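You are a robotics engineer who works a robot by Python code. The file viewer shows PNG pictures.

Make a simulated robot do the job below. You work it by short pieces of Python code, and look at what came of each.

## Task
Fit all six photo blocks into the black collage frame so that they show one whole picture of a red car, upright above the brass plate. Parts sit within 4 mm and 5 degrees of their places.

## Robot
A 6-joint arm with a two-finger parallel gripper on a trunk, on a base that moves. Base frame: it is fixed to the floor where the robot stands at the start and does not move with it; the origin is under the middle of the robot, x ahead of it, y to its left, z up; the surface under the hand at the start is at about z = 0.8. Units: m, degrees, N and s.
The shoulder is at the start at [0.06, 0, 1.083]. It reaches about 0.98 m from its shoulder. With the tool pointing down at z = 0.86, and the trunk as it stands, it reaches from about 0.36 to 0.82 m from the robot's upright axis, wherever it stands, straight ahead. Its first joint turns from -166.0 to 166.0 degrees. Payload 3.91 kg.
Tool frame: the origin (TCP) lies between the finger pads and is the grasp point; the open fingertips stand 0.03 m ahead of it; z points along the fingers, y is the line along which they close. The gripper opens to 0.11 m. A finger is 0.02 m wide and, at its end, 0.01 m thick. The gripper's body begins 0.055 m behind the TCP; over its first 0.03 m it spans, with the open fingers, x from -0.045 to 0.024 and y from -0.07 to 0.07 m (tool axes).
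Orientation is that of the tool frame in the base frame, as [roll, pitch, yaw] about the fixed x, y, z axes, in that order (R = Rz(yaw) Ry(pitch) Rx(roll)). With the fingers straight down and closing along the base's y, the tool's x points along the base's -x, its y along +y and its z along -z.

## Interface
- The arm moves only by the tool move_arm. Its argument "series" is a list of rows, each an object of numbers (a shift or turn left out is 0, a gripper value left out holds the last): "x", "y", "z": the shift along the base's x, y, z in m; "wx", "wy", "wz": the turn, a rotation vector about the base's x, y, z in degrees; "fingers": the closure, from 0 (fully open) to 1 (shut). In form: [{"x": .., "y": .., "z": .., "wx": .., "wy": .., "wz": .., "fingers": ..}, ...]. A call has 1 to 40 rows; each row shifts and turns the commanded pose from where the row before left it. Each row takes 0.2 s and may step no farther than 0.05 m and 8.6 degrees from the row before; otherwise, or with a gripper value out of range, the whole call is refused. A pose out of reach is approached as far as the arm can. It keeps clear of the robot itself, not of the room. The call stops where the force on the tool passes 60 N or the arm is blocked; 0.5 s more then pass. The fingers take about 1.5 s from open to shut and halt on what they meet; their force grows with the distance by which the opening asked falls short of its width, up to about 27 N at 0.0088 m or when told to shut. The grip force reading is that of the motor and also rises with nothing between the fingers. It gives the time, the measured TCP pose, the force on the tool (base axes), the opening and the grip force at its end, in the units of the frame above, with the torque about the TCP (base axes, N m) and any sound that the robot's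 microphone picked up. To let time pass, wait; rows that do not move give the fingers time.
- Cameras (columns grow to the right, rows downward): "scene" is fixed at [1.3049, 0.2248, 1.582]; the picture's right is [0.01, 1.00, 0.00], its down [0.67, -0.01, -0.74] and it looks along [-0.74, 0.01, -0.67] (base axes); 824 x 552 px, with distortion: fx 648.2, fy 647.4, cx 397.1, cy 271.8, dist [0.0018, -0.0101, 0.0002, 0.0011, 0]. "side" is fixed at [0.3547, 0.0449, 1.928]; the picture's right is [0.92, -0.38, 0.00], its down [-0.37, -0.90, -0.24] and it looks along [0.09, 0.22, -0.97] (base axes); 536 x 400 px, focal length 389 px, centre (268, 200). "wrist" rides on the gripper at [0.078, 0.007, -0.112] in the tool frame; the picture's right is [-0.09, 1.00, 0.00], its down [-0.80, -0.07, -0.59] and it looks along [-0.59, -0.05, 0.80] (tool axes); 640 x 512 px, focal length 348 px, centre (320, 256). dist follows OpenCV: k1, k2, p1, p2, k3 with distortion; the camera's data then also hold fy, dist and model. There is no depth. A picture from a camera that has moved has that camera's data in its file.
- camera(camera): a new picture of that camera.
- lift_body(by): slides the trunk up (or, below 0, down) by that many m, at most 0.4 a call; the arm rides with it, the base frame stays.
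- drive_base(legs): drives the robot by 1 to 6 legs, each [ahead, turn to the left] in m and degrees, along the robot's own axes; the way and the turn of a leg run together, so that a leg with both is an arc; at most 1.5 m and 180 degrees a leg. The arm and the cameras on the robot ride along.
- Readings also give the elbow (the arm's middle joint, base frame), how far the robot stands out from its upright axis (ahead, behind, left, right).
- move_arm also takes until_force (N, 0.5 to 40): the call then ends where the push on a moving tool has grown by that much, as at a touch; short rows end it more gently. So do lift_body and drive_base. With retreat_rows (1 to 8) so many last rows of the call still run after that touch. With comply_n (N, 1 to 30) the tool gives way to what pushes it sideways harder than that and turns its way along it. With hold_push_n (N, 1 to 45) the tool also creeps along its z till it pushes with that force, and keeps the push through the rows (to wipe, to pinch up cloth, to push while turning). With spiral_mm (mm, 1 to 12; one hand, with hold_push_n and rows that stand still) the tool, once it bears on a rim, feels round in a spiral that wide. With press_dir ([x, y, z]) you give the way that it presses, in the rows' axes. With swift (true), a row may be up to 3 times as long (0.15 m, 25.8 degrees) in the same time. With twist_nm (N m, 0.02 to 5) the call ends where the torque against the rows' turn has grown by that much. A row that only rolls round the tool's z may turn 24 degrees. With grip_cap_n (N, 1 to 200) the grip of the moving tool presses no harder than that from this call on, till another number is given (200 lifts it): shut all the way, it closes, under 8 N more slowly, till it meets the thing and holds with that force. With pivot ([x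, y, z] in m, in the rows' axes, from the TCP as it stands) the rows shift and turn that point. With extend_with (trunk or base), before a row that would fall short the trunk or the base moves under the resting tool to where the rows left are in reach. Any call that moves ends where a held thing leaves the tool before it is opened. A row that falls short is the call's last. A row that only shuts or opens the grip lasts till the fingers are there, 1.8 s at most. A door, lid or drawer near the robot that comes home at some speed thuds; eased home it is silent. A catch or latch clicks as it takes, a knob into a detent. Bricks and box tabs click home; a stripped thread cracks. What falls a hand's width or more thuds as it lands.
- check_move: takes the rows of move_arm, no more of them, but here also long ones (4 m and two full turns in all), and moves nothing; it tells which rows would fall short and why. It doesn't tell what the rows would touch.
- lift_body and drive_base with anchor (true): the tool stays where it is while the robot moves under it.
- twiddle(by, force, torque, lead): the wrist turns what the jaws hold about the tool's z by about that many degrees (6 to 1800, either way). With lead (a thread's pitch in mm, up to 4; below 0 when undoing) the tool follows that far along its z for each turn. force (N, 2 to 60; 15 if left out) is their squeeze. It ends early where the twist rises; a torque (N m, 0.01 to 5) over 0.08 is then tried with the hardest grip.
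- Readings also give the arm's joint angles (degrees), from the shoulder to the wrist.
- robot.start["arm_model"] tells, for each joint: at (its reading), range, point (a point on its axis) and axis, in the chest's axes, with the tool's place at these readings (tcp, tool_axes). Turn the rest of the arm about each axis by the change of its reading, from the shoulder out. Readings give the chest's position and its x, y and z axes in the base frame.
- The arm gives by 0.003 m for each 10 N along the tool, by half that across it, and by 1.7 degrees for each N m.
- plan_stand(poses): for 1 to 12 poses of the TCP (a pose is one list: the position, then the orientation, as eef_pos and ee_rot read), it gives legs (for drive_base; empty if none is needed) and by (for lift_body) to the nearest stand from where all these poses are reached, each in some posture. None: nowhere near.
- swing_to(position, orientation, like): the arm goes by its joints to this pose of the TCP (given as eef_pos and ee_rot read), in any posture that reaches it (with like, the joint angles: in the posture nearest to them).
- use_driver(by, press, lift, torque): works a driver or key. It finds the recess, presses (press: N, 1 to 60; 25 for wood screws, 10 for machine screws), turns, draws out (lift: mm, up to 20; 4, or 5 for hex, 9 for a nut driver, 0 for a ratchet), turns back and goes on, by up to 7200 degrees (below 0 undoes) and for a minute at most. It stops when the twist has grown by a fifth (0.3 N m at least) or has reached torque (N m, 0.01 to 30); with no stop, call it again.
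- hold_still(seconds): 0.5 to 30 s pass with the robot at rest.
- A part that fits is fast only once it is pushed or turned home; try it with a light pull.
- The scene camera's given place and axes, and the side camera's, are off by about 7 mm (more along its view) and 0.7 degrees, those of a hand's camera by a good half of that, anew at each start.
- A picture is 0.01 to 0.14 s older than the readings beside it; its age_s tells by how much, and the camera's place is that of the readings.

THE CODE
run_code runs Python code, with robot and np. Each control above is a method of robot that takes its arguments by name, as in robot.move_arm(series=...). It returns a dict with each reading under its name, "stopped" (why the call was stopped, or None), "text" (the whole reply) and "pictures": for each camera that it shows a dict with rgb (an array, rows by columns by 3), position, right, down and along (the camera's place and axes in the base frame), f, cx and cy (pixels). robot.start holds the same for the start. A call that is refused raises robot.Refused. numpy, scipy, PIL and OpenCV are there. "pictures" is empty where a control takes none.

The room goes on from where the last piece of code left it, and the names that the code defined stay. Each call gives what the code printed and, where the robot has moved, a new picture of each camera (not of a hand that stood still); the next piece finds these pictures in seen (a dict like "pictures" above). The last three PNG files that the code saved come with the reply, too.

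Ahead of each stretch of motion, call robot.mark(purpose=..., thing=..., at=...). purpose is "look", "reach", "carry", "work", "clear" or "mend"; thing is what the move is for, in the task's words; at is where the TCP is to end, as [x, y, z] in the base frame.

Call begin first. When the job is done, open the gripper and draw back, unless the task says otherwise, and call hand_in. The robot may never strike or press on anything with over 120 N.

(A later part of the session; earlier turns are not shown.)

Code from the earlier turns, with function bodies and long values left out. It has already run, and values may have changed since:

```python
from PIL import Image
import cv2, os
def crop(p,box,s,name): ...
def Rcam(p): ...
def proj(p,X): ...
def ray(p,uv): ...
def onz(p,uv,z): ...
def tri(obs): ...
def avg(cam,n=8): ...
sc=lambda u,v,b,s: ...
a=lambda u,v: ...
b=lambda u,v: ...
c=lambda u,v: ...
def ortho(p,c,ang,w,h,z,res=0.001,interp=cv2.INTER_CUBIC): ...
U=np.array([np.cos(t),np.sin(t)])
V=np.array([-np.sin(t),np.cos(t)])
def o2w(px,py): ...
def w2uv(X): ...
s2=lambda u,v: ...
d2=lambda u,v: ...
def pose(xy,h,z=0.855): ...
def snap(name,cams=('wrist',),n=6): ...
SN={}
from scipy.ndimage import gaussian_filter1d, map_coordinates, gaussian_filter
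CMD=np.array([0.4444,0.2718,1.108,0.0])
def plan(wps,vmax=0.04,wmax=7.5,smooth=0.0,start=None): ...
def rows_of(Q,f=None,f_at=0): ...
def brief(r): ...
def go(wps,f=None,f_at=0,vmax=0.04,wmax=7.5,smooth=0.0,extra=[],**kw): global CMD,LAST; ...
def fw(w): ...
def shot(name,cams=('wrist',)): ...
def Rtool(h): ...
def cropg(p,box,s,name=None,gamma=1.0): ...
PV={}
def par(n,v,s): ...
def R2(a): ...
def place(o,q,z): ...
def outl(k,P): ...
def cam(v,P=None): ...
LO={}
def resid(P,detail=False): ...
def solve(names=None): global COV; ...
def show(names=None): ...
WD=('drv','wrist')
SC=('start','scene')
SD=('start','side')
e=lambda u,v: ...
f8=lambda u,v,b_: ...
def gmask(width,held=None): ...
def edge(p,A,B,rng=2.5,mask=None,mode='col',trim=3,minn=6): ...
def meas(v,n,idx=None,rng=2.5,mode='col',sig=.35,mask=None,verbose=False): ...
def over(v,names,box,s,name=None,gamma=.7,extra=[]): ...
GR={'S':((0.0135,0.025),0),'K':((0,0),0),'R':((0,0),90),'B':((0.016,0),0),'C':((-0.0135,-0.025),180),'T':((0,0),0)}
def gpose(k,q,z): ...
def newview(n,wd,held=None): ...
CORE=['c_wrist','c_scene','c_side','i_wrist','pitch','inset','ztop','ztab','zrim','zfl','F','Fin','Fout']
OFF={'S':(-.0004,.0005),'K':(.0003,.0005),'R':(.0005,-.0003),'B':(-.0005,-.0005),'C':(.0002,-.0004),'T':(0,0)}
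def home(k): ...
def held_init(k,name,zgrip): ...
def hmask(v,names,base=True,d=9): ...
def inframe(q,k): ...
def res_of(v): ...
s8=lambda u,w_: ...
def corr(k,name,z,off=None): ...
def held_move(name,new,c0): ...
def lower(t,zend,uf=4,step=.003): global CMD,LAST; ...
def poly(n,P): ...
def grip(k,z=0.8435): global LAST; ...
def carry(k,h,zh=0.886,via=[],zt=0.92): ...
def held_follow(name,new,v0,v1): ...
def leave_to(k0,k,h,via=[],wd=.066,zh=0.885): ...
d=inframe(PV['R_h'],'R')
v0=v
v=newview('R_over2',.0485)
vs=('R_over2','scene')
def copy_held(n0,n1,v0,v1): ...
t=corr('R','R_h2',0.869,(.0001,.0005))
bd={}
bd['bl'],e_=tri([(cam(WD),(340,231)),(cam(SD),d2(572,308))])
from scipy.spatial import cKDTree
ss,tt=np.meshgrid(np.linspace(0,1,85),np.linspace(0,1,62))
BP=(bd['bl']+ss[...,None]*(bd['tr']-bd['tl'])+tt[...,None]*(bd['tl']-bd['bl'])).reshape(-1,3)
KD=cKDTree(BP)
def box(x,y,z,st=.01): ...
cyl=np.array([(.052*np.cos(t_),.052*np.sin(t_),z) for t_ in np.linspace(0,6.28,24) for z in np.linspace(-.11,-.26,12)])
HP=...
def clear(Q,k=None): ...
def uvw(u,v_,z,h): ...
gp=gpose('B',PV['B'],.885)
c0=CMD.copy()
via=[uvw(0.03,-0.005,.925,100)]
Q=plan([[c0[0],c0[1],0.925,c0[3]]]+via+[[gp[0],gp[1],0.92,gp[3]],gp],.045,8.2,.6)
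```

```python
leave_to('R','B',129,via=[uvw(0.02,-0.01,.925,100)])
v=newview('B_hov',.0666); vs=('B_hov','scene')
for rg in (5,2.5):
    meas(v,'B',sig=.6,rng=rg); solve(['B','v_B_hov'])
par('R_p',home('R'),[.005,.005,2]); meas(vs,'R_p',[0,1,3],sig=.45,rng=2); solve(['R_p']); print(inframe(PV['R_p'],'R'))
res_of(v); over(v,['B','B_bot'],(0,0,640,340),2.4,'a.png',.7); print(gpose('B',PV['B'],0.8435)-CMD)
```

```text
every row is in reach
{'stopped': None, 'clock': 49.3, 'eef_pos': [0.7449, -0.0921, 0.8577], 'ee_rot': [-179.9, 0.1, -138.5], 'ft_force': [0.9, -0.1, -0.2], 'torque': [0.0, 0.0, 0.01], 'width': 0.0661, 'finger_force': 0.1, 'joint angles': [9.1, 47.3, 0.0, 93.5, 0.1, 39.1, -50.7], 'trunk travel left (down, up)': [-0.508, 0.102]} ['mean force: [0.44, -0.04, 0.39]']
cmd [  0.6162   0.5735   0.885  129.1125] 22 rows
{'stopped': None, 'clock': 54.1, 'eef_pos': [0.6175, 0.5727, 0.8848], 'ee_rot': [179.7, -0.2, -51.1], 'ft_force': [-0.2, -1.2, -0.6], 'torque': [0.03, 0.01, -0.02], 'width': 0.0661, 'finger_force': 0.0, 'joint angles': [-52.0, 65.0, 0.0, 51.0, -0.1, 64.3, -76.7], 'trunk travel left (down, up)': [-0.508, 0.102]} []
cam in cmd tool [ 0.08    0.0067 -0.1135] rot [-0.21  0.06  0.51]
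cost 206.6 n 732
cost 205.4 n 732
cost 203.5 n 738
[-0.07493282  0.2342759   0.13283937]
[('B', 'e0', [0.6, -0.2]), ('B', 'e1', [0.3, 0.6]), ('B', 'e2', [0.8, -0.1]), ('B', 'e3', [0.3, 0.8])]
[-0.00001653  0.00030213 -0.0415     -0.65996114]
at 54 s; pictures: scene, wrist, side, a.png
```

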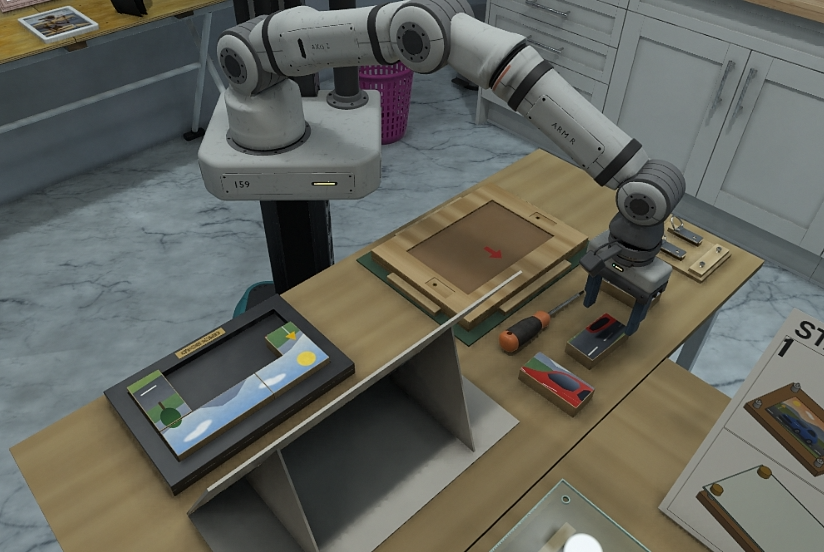

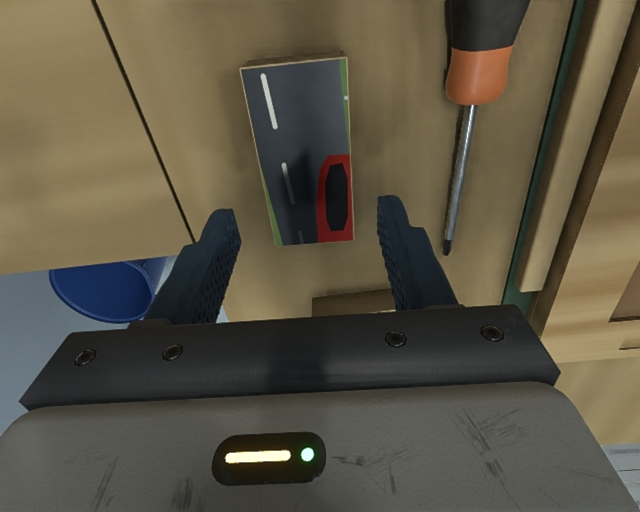

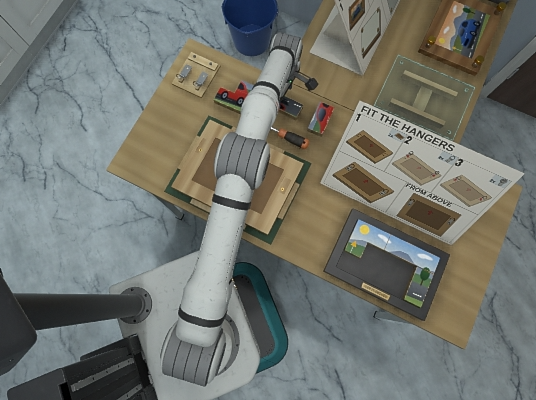

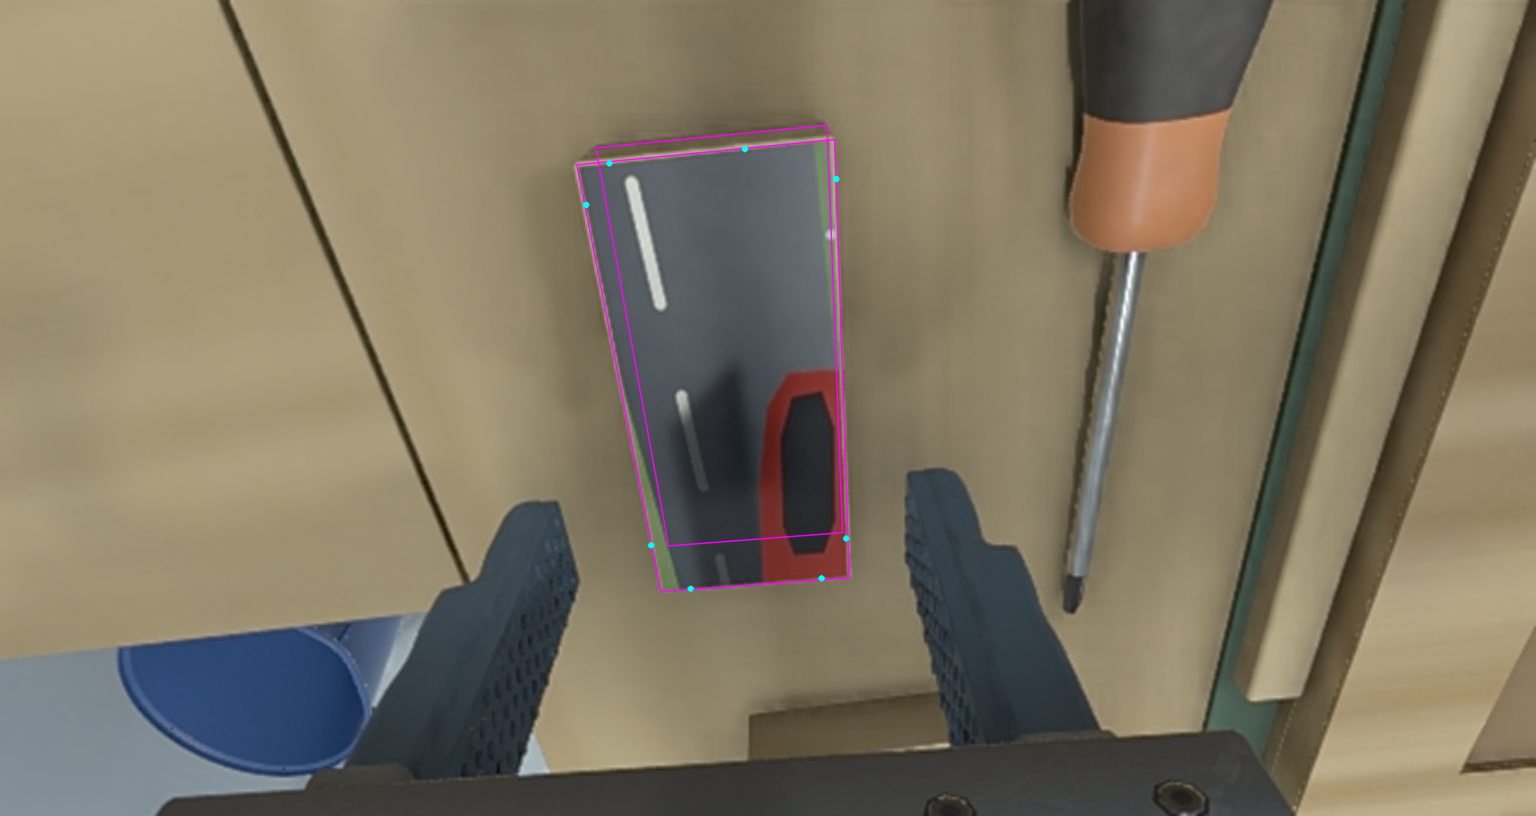

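```python
OFF['B']=(-.0002,-.0001)
via=[uvw(0.06,0.0,.92,42)]
g_=gpose('B',PV['B'],.8435); tp=gpose('B',home('B'),.886)
cl=clear(plan([[g_[0],g_[1],.92,g_[3]]]+via+[[tp[0],tp[1],.92,tp[3]],tp],.04,7.5,.6,start=g_),'B'); print(cl.round(3)); assert cl.min()>.04
grip('B'); carry('B',-48,via=via)
v=newview('B_over',.0485); vs=('B_over','scene'); held_init('B','B_h',0.8435)
over(v,['B_h','B_h_bot','S_p','K_p','Fin','Fout'],(100,0,640,340),2.8,'a.png',.55)
```

```text
[0.104 0.103 0.102 0.099 0.087 0.072 0.064 0.071 0.089 0.082 0.077 0.072 0.065 0.061 0.068 0.068 0.069 0.076 0.078 0.085 0.093 0.102 0.112 0.123 0.13  0.138 0.147 0.154 0.153 0.148 0.147]
cmd [  0.6161   0.5738   0.8435 128.4525] 5 rows
{'stopped': None, 'clock': 55.5, 'eef_pos': [0.6171, 0.5741, 0.8429], 'ee_rot': [179.8, -0.1, -51.7], 'ft_force': [0.0, 0.1, 0.0], 'torque': [-0.02, -0.03, 0.0], 'width': 0.0661, 'finger_force': 0.0, 'joint angles': [-52.1, 68.4, 0.0, 50.7, -0.1, 61.2, -76.2], 'trunk travel left (down, up)': [-0.508, 0.102]} []
{'stopped': None, 'clock': 56.7, 'eef_pos': [0.6172, 0.5742, 0.8434], 'ee_rot': [179.7, -0.1, -51.7], 'ft_force': [0.2, -0.4, 1.5], 'torque': [0.02, -0.02, 0.03], 'width': 0.0485, 'finger_force': 26.9, 'joint angles': [-52.1, 68.4, 0.0, 50.5, 0.0, 61.4, -76.2], 'trunk travel left (down, up)': [-0.508, 0.102]} ['mean force: [-0.03, -0.06, 0.38]']
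cam in cmd tool [ 0.0794  0.0063 -0.1128] rot [-0.33 -0.04  0.26]
every row is in reach
cmd [  0.623    0.0112   0.886  -48.7479] 30 rows
{'stopped': None, 'clock': 63.3, 'eef_pos': [0.6229, 0.0097, 0.8872], 'ee_rot': [-179.8, 0.0, 131.2], 'ft_force': [-0.8, -0.5, -0.6], 'torque': [0.0, -0.02, -0.02], 'width': 0.0485, 'finger_force': 27.3, 'joint angles': [-1.3, 32.4, 0.0, 119.5, -0.2, 28.3, 50.3], 'trunk travel left (down, up)': [-0.508, 0.102]} []
cam in cmd tool [ 0.0761  0.0063 -0.1133] rot [0.17 0.02 0.17]
at 63 s; pictures: scene, wrist, side, a.png
```

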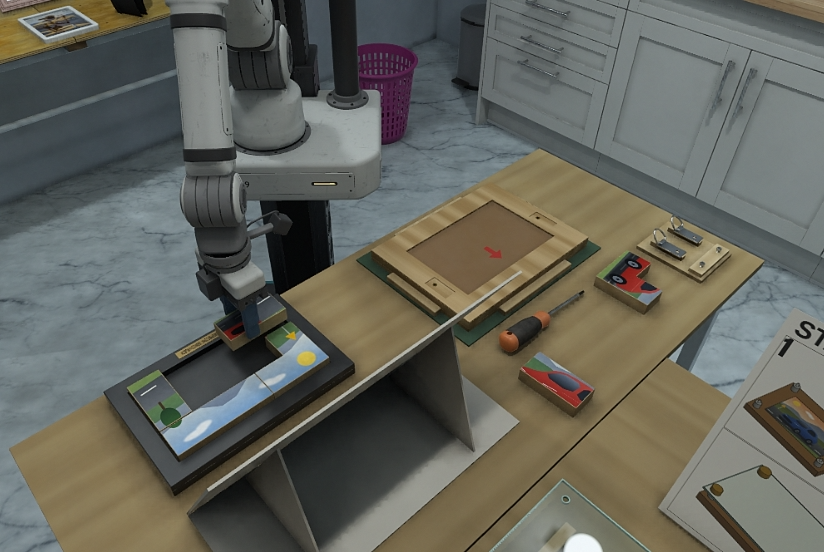

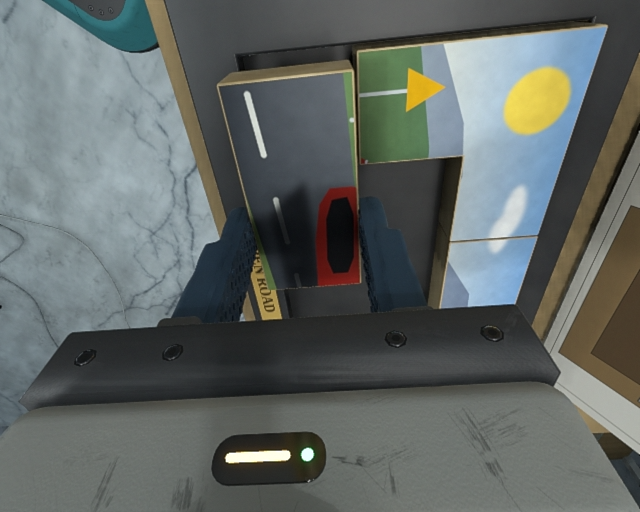

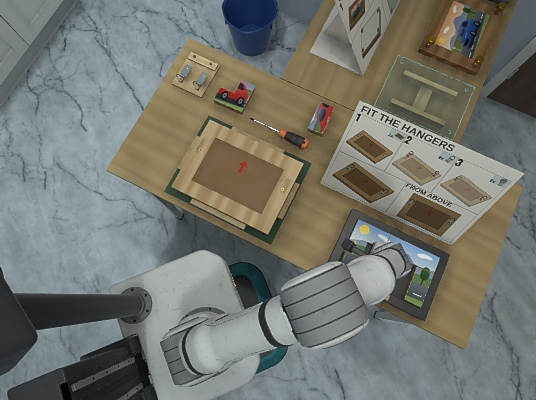

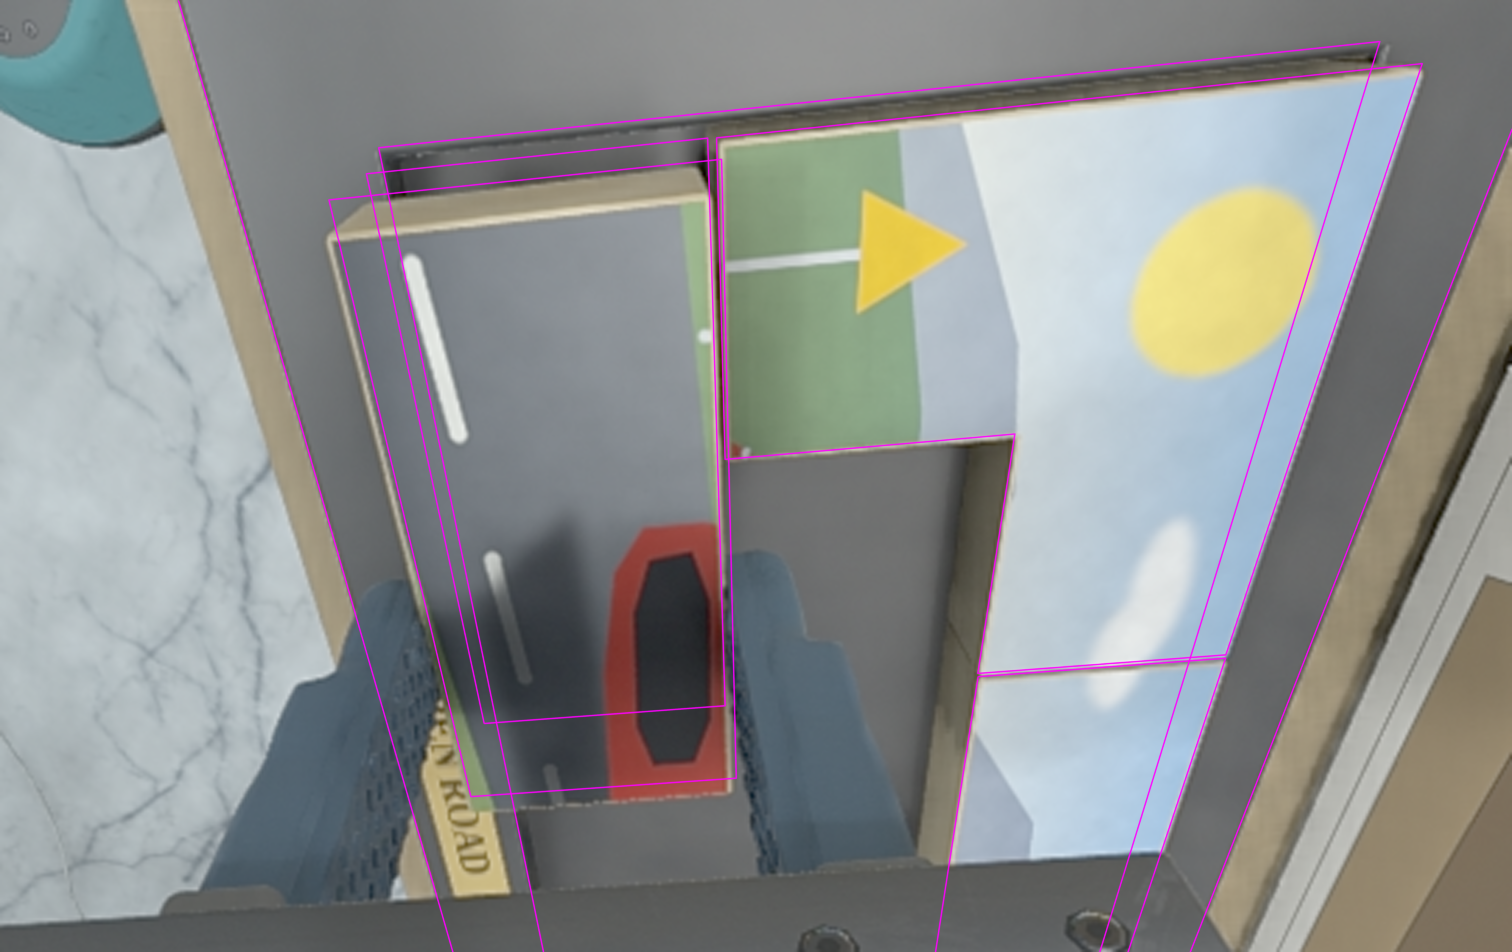

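```python
def held_init2(k,name,v,zgrip=0.8435):
    p=cam(v); ct=cam('tool'); Rt=Rcam(p).T@Rcam(ct); tcp=p['position']-Rt@ct['position']; h=np.degrees(np.arctan2(-Rt[1,0],-Rt[0,0]))
    g,dh=GR[k]; an=PV['F'][2]+(h-dh-PV['F'][2]+180)%360-180; xy=tcp[:2]-R2(an)@np.array(g)
    pg=SN[k+'_grip']['wrist']; pg_=cam((k+'_grip','wrist')); Rg=Rcam(pg_).T@Rcam(ct); tg=pg_['position']-Rg@ct['position']
    nz=Rt@Rg.T@np.array([0,0,1.]); nb=R2(-an)@nz[:2]
    par(name,[xy[0],xy[1],an,tcp[2]-(tg[2]+zgrip)/2+PV['ztop'][0],-np.degrees(nb[1]),np.degrees(nb[0])],[.01,.01,3,.0007,.2,.2]); print('tcp',tcp.round(4),'grip z',tg[2].round(4),PV[name].round(4))
held_init2('B','B_h',v)
for rg in (5,2.5):
    meas(v,'B_h_bot',[3],sig=.6,rng=rg,mode='dn'); meas(v,'B_h',[0,2],sig=.6,rng=min(rg,3),mode='dn'); solve(['B_h']); meas(v,'B_h',[1,3],sig=.6,rng=2,mode='dn')
    meas(v,'S_p',[0,1,2,4,5],sig=.6,rng=2.5,mode='dn'); meas(v,'K_p',[0,2],sig=.6,rng=2.5,mode='dn'); m=hmask(v,['B_h','S_p','K_p'],d=5)
    meas(v,'Fin',[3],mode='up',mask=m,rng=2.5); meas(v,'Fout',[0,2],mode='up',mask=m,rng=rg)
    solve(['B_h','v_B_over'])
solve(CORE+['B_h','v_B_over','S_p','K_p','R_p','v_R_over','v_R_over2','v_K_over','v_K_over2','v_S_down','R_h','R_h2','K_h','K_h2'])
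show(['F','B_h','v_B_over']); res_of(v); print(inframe(PV['B_h'],'B'),[inframe(PV[k+'_p'],k).round(2) for k in 'SKR'])
over(v,['B_h','B_h_bot','S_p','K_p','Fin','Fout'],(100,0,640,340),2.8,'a.png',.55)
over(vs,['B_h','B_h_bot','S_p','Fin'],(190,270,330,380),8,'c.png',.6)
```

```text
tcp [0.6234 0.0094 0.8871] grip z 0.8441 [  0.6129   0.0215 -48.9606   0.8649  -0.4919   0.0565]
cost 203.7 n 744
cost 210.7 n 768
cost 208.1 n 768
cost 210.5 n 768
cost 236.4 n 768
F [  0.6998  -0.0003 -48.749 ] +- [0.0001 0.0001 0.0318]
B_h [  0.6137   0.0201 -48.4116   0.8644  -0.4855   0.0907] +- [0.0002 0.0002 0.2503 0.0004 0.1971 0.1752]
v_B_over [-0.     -0.0006  0.0002  0.0257 -0.0267 -0.0486] +- [0.0002 0.0002 0.0002 0.0655 0.0594 0.057 ]
[('B_h_bot', 'e3', [-0.2, -0.2]), ('B_h', 'e0', [0.3, 0.1]), ('B_h', 'e2', [0.2, 0.2]), ('B_h', 'e1', [0.0, 0.0]), ('B_h', 'e3', [0.1, 0.2]), ('S_p', 'e0', [0.1, -0.0]), ('S_p', 'e1', [0.2, 0.1]), ('S_p', 'e2', [0.0, -0.1]), ('S_p', 'e4', [0.2, 0.2]), ('S_p', 'e5', [0.1, -0.1]), ('K_p', 'e0', [-0.0, -0.4]), ('K_p', 'e2', [-0.0, -0.1]), ('Fin', 'e3', [0.1, 0.0]), ('Fout', 'e0', [-0.1, -0.0]), ('Fout', 'e2', [-0.1, -0.3])]
[ 2.8412103  -1.26047191  0.3373665 ] [array([0.42, 0.47, 0.01]), array([-0.03,  0.6 ,  0.05]), array([-0.11,  0.19,  0.14])]
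at 63 s; pictures: a.png, c.png
```

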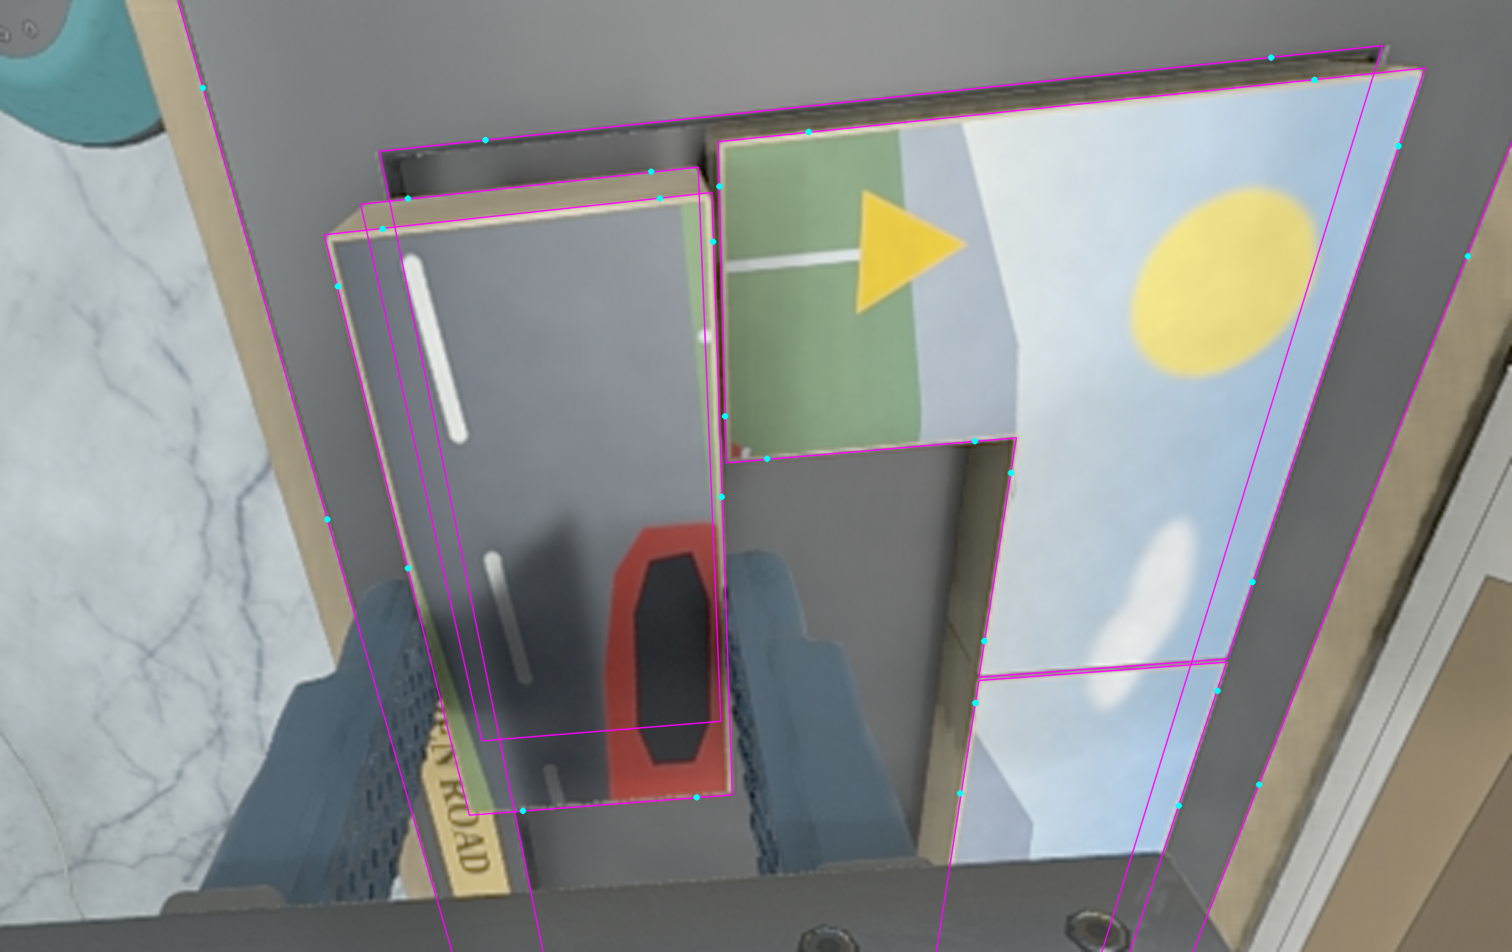

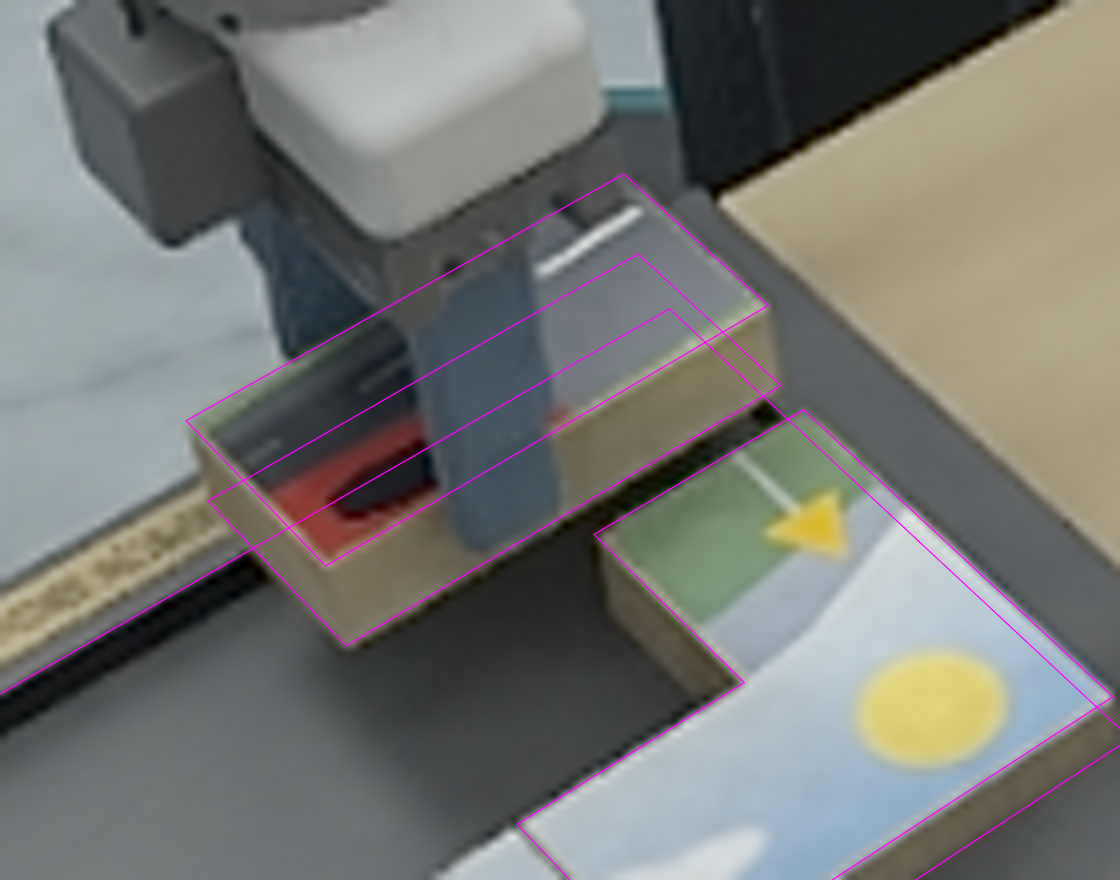

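```python
def gain(t,g=.85,ga=.55):
    t=t.copy(); t[:2]=CMD[:2]+g*(t[:2]-CMD[:2]); t[3]=CMD[3]+ga*(t[3]-CMD[3]); return t
go([gain(corr('B','B_h',0.8705,(-.0001,0.0)))],vmax=.012)
shot('B_over2',('wrist','scene')); v0=v; v=newview('B_over2',.0485); vs=('B_over2','scene'); held_follow('B_h','B_h2',v0,v); copy_held('B_h','B_h2',v0,v)
for rg in (4,2.5):
    meas(v,'S_p',[1,2,4],sig=.6,rng=rg,mode='dn'); meas(v,'K_p',[0,2],sig=.6,rng=rg,mode='dn'); m=hmask(v,['B_h2','S_p','K_p'],d=5)
    meas(v,'Fout',[0,2],mode='up',mask=m,rng=rg)
    if rg<3: meas(v,'S_p',[5],sig=.6,rng=2,mode='dn'); meas(v,'Fin',[3],mode='up',rng=2)
    solve(['B_h2','v_B_over2'])
show(); res_of(v); print(inframe(PV['B_h2'],'B'))
Image.fromarray(np.vstack([over(v,['B_h2','B_h2_bot','Fin','S_p'],(200,35,400,105),7,None,.5),cropg(cam(v),(200,35,400,105),7,None,.5)])).save('a.png')
```

```text
correction mm (frame axes) [-2.93  1.18] -0.34
cmd [  0.6222   0.0137   0.8705 -48.9334] 4 rows
{'stopped': None, 'clock': 64.2, 'eef_pos': [0.6226, 0.0127, 0.8721], 'ee_rot': [-179.8, 0.0, 130.8], 'ft_force': [-0.7, -0.2, -0.2], 'torque': [-0.02, 0.0, 0.01], 'width': 0.0485, 'finger_force': 26.3, 'joint angles': [-1.7, 34.2, 0.0, 119.6, -0.3, 26.4, 51.3], 'trunk travel left (down, up)': [-0.508, 0.102]} []
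cam in cmd tool [ 0.0774  0.0074 -0.1152] rot [ 0.2  -0.04  0.47]
slip px [-0.01 -0.01] 0.99
cost 221.9 n 792
cost 222.9 n 796
B_h2 [  0.6128   0.0235 -48.9064   0.8504  -0.4805   0.113 ] +- [0.0002 0.0002 0.2503 0.0004 0.1488 0.1385]
v_B_over2 [-0.0001 -0.0005  0.0013  0.0252 -0.0779 -0.0553] +- [0.0002 0.0002 0.0002 0.0654 0.0594 0.0537]
[('B_h2_bot', 'e3', [-0.1, -0.1]), ('B_h2', 'e0', [0.4, 0.2]), ('B_h2', 'e2', [0.3, 0.3]), ('B_h2', 'e1', [0.2, 0.2]), ('B_h2', 'e3', [0.1, 0.2]), ('S_p', 'e1', [0.2, 0.0]), ('S_p', 'e2', [0.1, -0.0]), ('S_p', 'e4', [0.2, 0.1]), ('K_p', 'e0', [-0.0, -0.3]), ('K_p', 'e2', [-0.1, -0.2]), ('Fout', 'e0', [-0.2, -0.2]), ('Fout', 'e2', [-0.2, -0.4]), ('S_p', 'e5', [0.1, -0.3]), ('Fin', 'e3', [0.2, -0.1])]
[-0.23431763  0.28138887 -0.15743896]
at 64 s; pictures: scene, wrist, side, a.png
```

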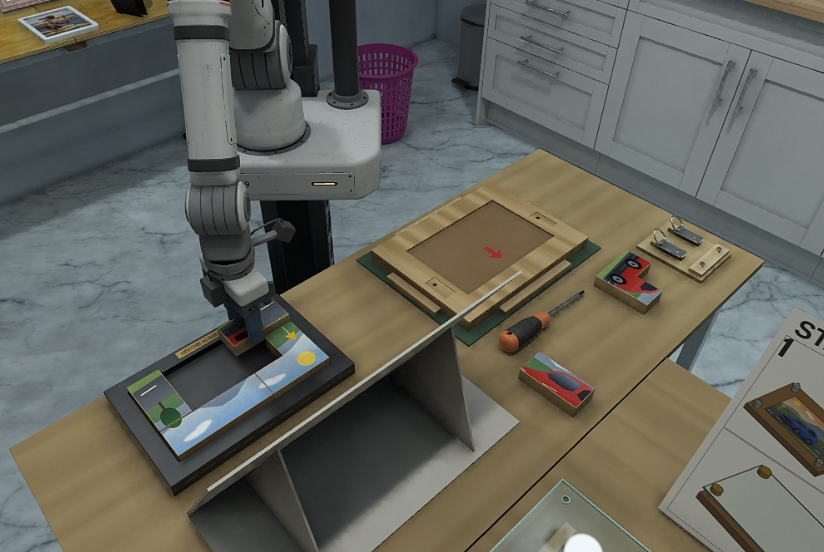

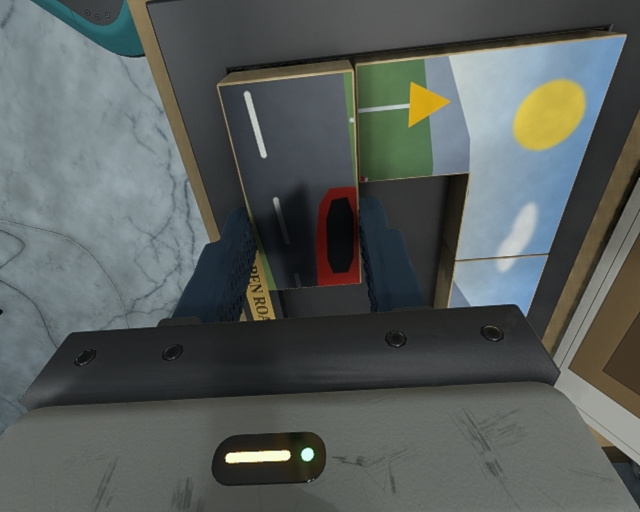

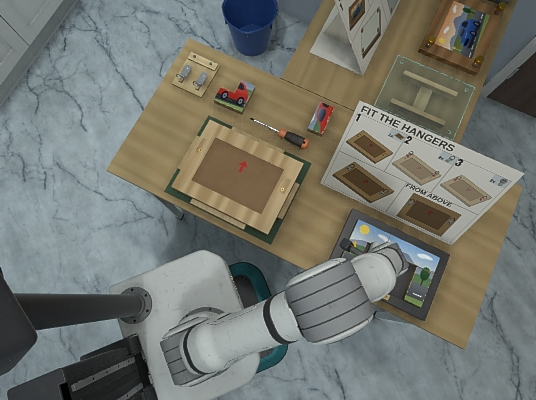

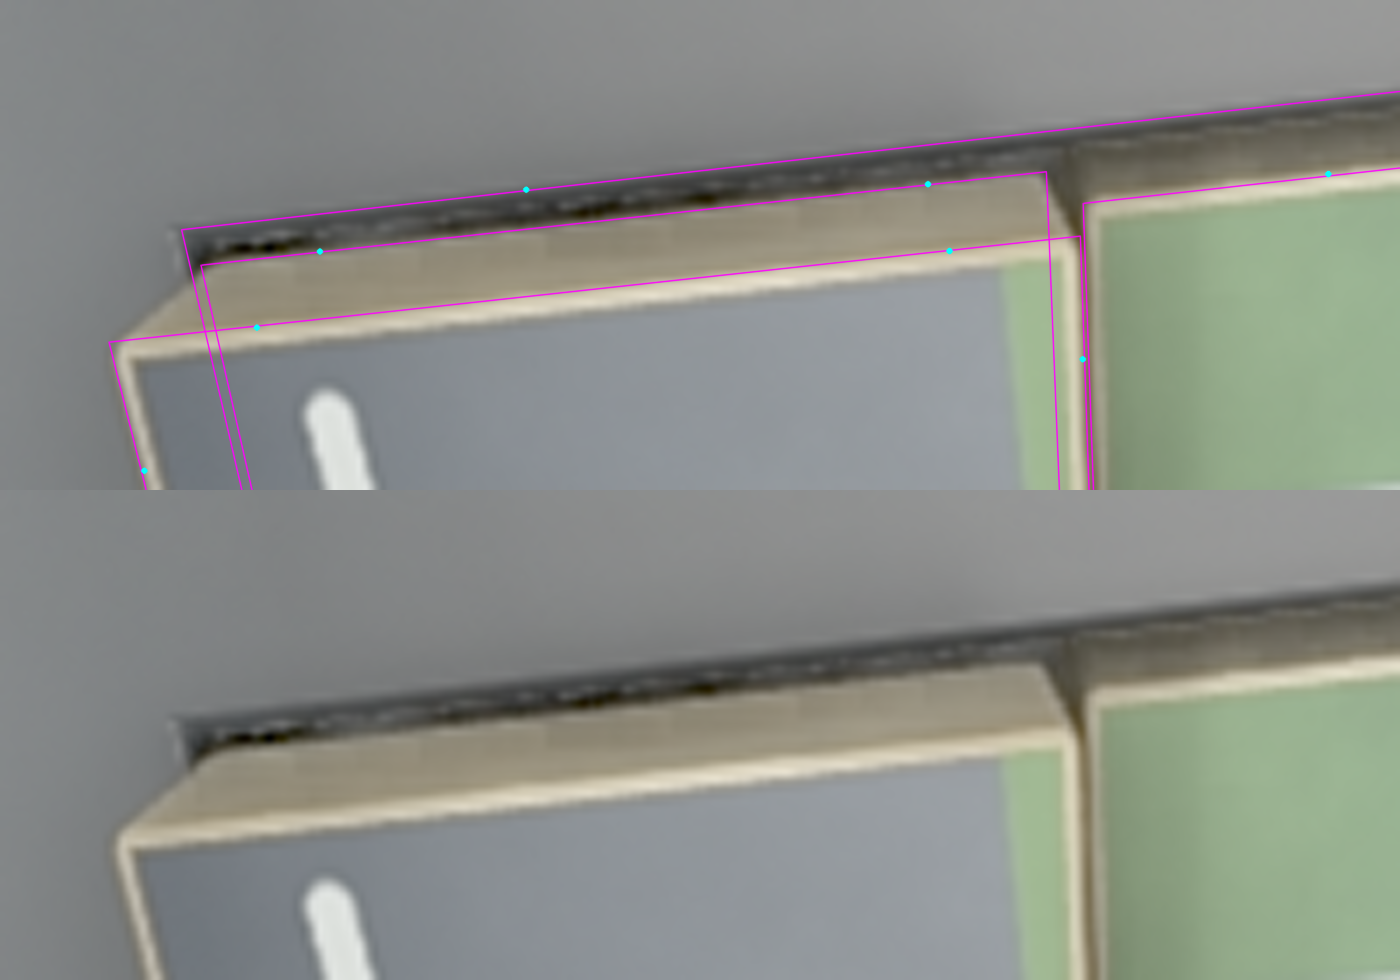

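```python
t=CMD.copy(); t[2]=.868
r=lower(t,0.8555); shot('B_down',('wrist','scene'));
```

```text
cmd [  0.6222   0.0137   0.8555 -48.9334]
{'stopped': "stopped in row 6: the force on the tool changed by as much as was asked; the commanded pose now lies on the row's line, as far along as the tool got", 'clock': 66.2, 'eef_pos': [0.624, 0.0153, 0.8577], 'ee_rot': [-179.9, -0.1, 130.8], 'ft_force': [-0.1, -1.1, 1.3], 'torque': [0.04, -0.01, -0.02], 'width': 0.0485, 'finger_force': 26.7, 'joint angles': [-1.8, 36.0, 0.0, 119.4, -0.2, 24.8, 51.2], 'trunk travel left (down, up)': [-0.508, 0.102]} []
cam in cmd tool [ 0.0773  0.0085 -0.1157] rot [0.18 0.01 0.53]
at 66 s; pictures: scene, wrist, side
```

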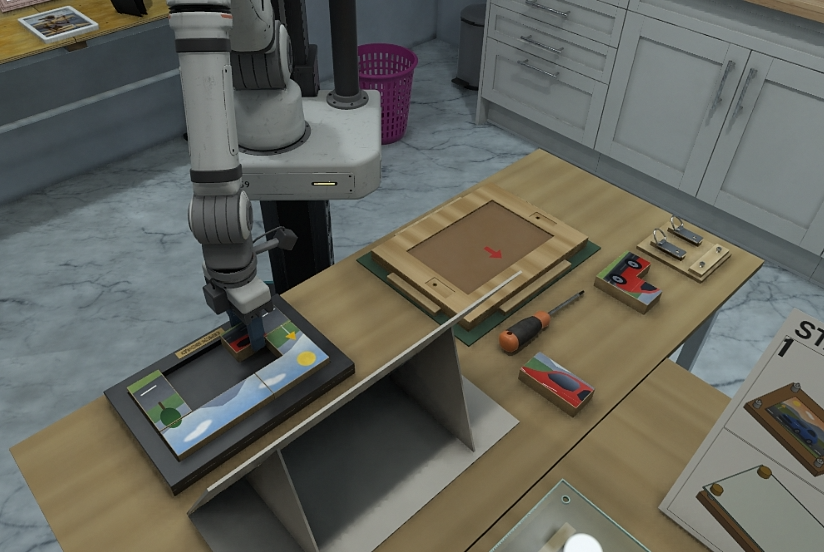

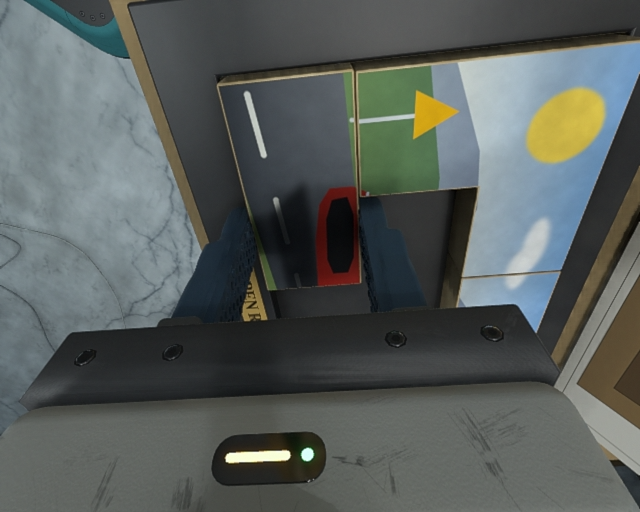

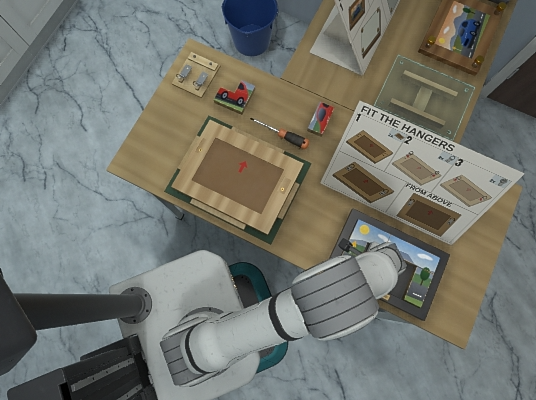

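```python
CMD[2]=0.8578; GR['C']=((-0.0135,-0.025),0)
gp=gpose('C',PV['C'],.885); c0=CMD.copy(); cl=clear(plan([[c0[0],c0[1],0.925,c0[3]],[gp[0],gp[1],0.92,gp[3]],gp],.045,8.2,.6)); print(cl.min()); assert cl.min()>.05
leave_to('B','C',-48)
v=newview('C_hov',.0666); vs=('C_hov','scene')
for rg in (5,2.5):
    meas(v,'C',sig=.6,rng=rg); solve(['C','v_C_hov'])
par('B_p',home('B'),[.005,.005,2]); meas(vs,'B_p',[0,1,2,3],sig=.45,rng=2,mode='dn'); solve(['B_p']); print(inframe(PV['B_p'],'B'))
res_of(v); over(v,['C','C_bot'],(0,0,640,340),2.4,'a.png',.7); print(gpose('C',PV['C'],0.8435)-CMD)
```

```text
0.061603283266805454
every row is in reach
{'stopped': None, 'clock': 66.9, 'eef_pos': [0.6242, 0.0153, 0.8574], 'ee_rot': [-179.9, -0.1, 130.8], 'ft_force': [0.4, -0.1, -0.5], 'torque': [0.0, 0.0, -0.01], 'width': 0.0665, 'finger_force': 0.0, 'joint angles': [-1.8, 36.0, 0.0, 119.4, -0.2, 24.7, 51.2], 'trunk travel left (down, up)': [-0.508, 0.102]} ['mean force: [-0.17, 0.01, 0.06]']
cmd [  0.4631   0.6526   0.885  -47.2975] 20 rows
{'stopped': None, 'clock': 71.4, 'eef_pos': [0.4632, 0.6512, 0.8853], 'ee_rot': [-180.0, 0.1, 132.7], 'ft_force': [0.2, -0.5, 0.2], 'torque': [-0.02, 0.01, -0.01], 'width': 0.0665, 'finger_force': 0.0, 'joint angles': [-65.9, 62.3, 0.0, 56.3, -0.1, 61.4, 113.3], 'trunk travel left (down, up)': [-0.508, 0.102]} []
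cam in cmd tool [ 0.0787  0.0056 -0.114 ] rot [-0.06 -0.07  0.28]
cost 224.7 n 808
cost 221.8 n 808
cost 224.9 n 816
[-0.2518481   1.23326879  0.29411248]
[('C', 'e0', [-0.6, -0.5]), ('C', 'e1', [0.8, 0.9]), ('C', 'e2', [-0.3, -0.5]), ('C', 'e3', [1.2, -0.6]), ('C', 'e4', [-0.3, -0.2]), ('C', 'e5', [0.5, 0.5])]
[ 0.00008736 -0.00001528 -0.0415     -0.04962203]
at 71 s; pictures: scene, wrist, side, a.png
```

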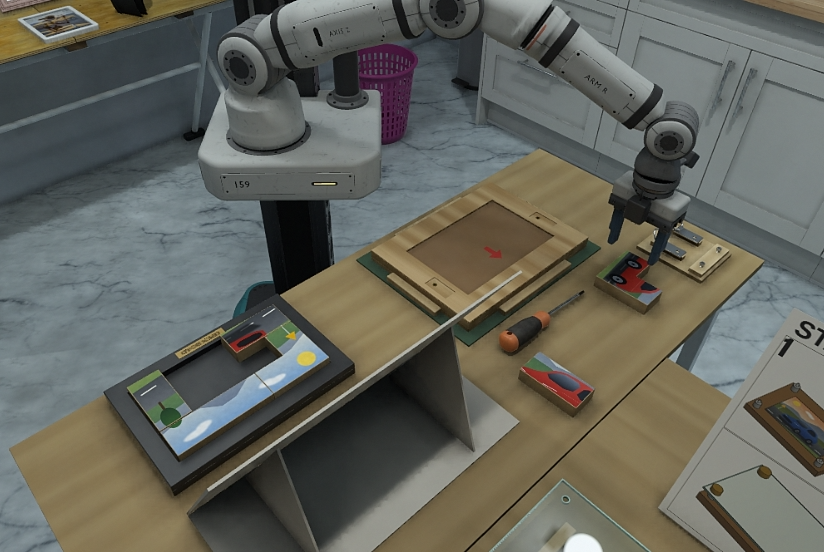

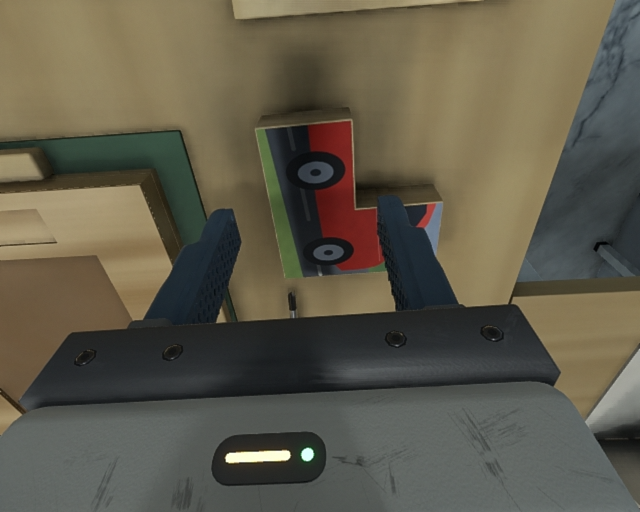

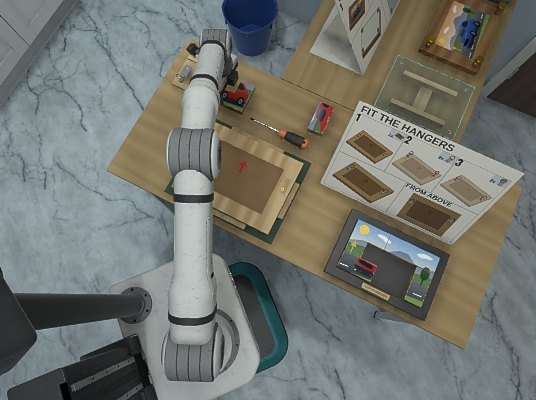

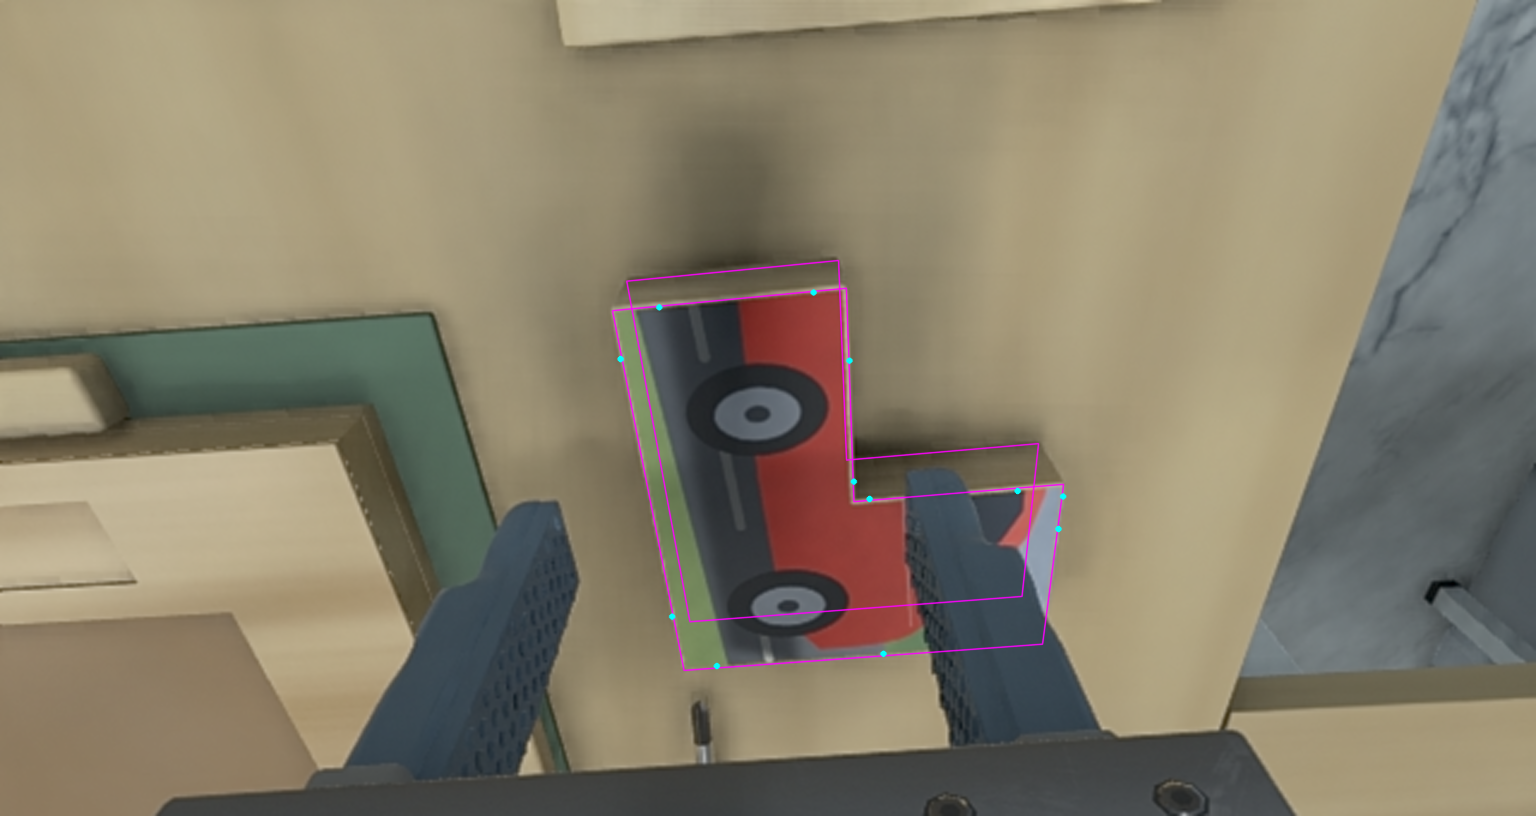

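```python
OFF['C']=(-.0015,.0008)   # allows for the 2 mm overrun seen on each arrival
via=[uvw(0.10,-0.03,.92,-48)]
g_=gpose('C',PV['C'],.8435); tp=gpose('C',home('C'),.886)
cl=clear(plan([[g_[0],g_[1],.92,g_[3]]]+via+[[tp[0],tp[1],.92,tp[3]],tp],.04,7.5,.6,start=g_),'C'); print(cl.round(3)); assert cl.min()>.04
grip('C'); carry('C',-48,via=via)
v=newview('C_over',.0485); vs=('C_over','scene'); held_init2('C','C_h',v)
over(v,['C_h','C_h_bot','S_p','K_p','B_p','R_p','Fout'],(100,0,640,340),2.8,'a.png',.55)
```

```text
[0.324 0.323 0.32  0.311 0.285 0.251 0.217 0.183 0.15  0.116 0.082 0.049 0.025 0.037 0.05  0.061 0.072 0.083 0.093 0.104 0.115 0.124 0.124 0.119 0.117]
Traceback (most recent call last):
  File "code36", line 5, in <module>
    cl=clear(plan([[g_[0],g_[1],.92,g_[3]]]+via+[[tp[0],tp[1],.92,tp[3]],tp],.04,7.5,.6,start=g_),'C'); print(cl.round(3)); assert cl.min()>.04
                                                                                                                                   ^^^^^^^^^^^^
AssertionError
at 71 s; pictures: none, as the robot has not moved
```

```python
via=[uvw(0.05,-0.05,.92,-48)]
cl=clear(plan([[g_[0],g_[1],.92,g_[3]]]+via+[[tp[0],tp[1],.92,tp[3]],tp],.04,7.5,.6,start=g_),'C'); print(cl.round(3)); assert cl.min()>.04
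grip('C'); carry('C',-48,via=via)
v=newview('C_over',.0485); vs=('C_over','scene'); held_init2('C','C_h',v)
over(v,['C_h','C_h_bot','S_p','K_p','B_p','R_p','Fout'],(100,0,640,340),2.8,'a.png',.55)
```

```text
[0.324 0.323 0.32  0.311 0.285 0.254 0.222 0.19  0.159 0.127 0.096 0.071 0.06  0.066 0.074 0.082 0.089 0.097 0.105 0.112 0.12  0.126 0.124 0.119 0.117]
cmd [  0.4632   0.6525   0.8435 -47.3471] 5 rows
{'stopped': None, 'clock': 72.8, 'eef_pos': [0.4623, 0.6523, 0.8449], 'ee_rot': [-180.0, 0.1, 132.7], 'ft_force': [-0.3, 0.6, 0.6], 'torque': [0.02, -0.02, 0.01], 'width': 0.0665, 'finger_force': 0.1, 'joint angles': [-65.8, 65.7, 0.0, 56.2, -0.1, 58.1, 113.3], 'trunk travel left (down, up)': [-0.508, 0.102]} []
{'stopped': None, 'clock': 73.8, 'eef_pos': [0.4624, 0.6525, 0.8449], 'ee_rot': [-180.0, 0.1, 132.7], 'ft_force': [-1.2, -0.7, 1.0], 'torque': [-0.03, 0.02, 0.02], 'width': 0.0483, 'finger_force': 27.4, 'joint angles': [-65.8, 65.8, 0.0, 56.1, -0.1, 58.2, 113.3], 'trunk travel left (down, up)': [-0.508, 0.102]} ['mean force: [-0.25, -0.25, 0.54]']
cam in cmd tool [ 0.0776  0.0066 -0.1129] rot [ 0.03 -0.09  0.15]
every row is in reach
cmd [  0.6694  -0.0403   0.886  -48.749 ] 24 rows
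{'stopped': None, 'clock': 78.9, 'eef_pos': [0.6685, -0.0425, 0.8872], 'ee_rot': [180.0, -0.3, 131.2], 'ft_force': [0.0, -0.3, 0.3], 'torque': [0.03, 0.03, 0.0], 'width': 0.0483, 'finger_force': 27.7, 'joint angles': [4.8, 36.5, 0.0, 110.6, 0.3, 33.1, 43.7], 'trunk travel left (down, up)': [-0.508, 0.102]} []
cam in cmd tool [ 0.077   0.0062 -0.1127] rot [0.02 0.38 0.18]
tcp [ 0.6688 -0.0407  0.886 ] grip z 0.8443 [  0.6965  -0.0344 -48.9763   0.8637   0.0157   0.471 ]
at 79 s; pictures: scene, wrist, side, a.png
```

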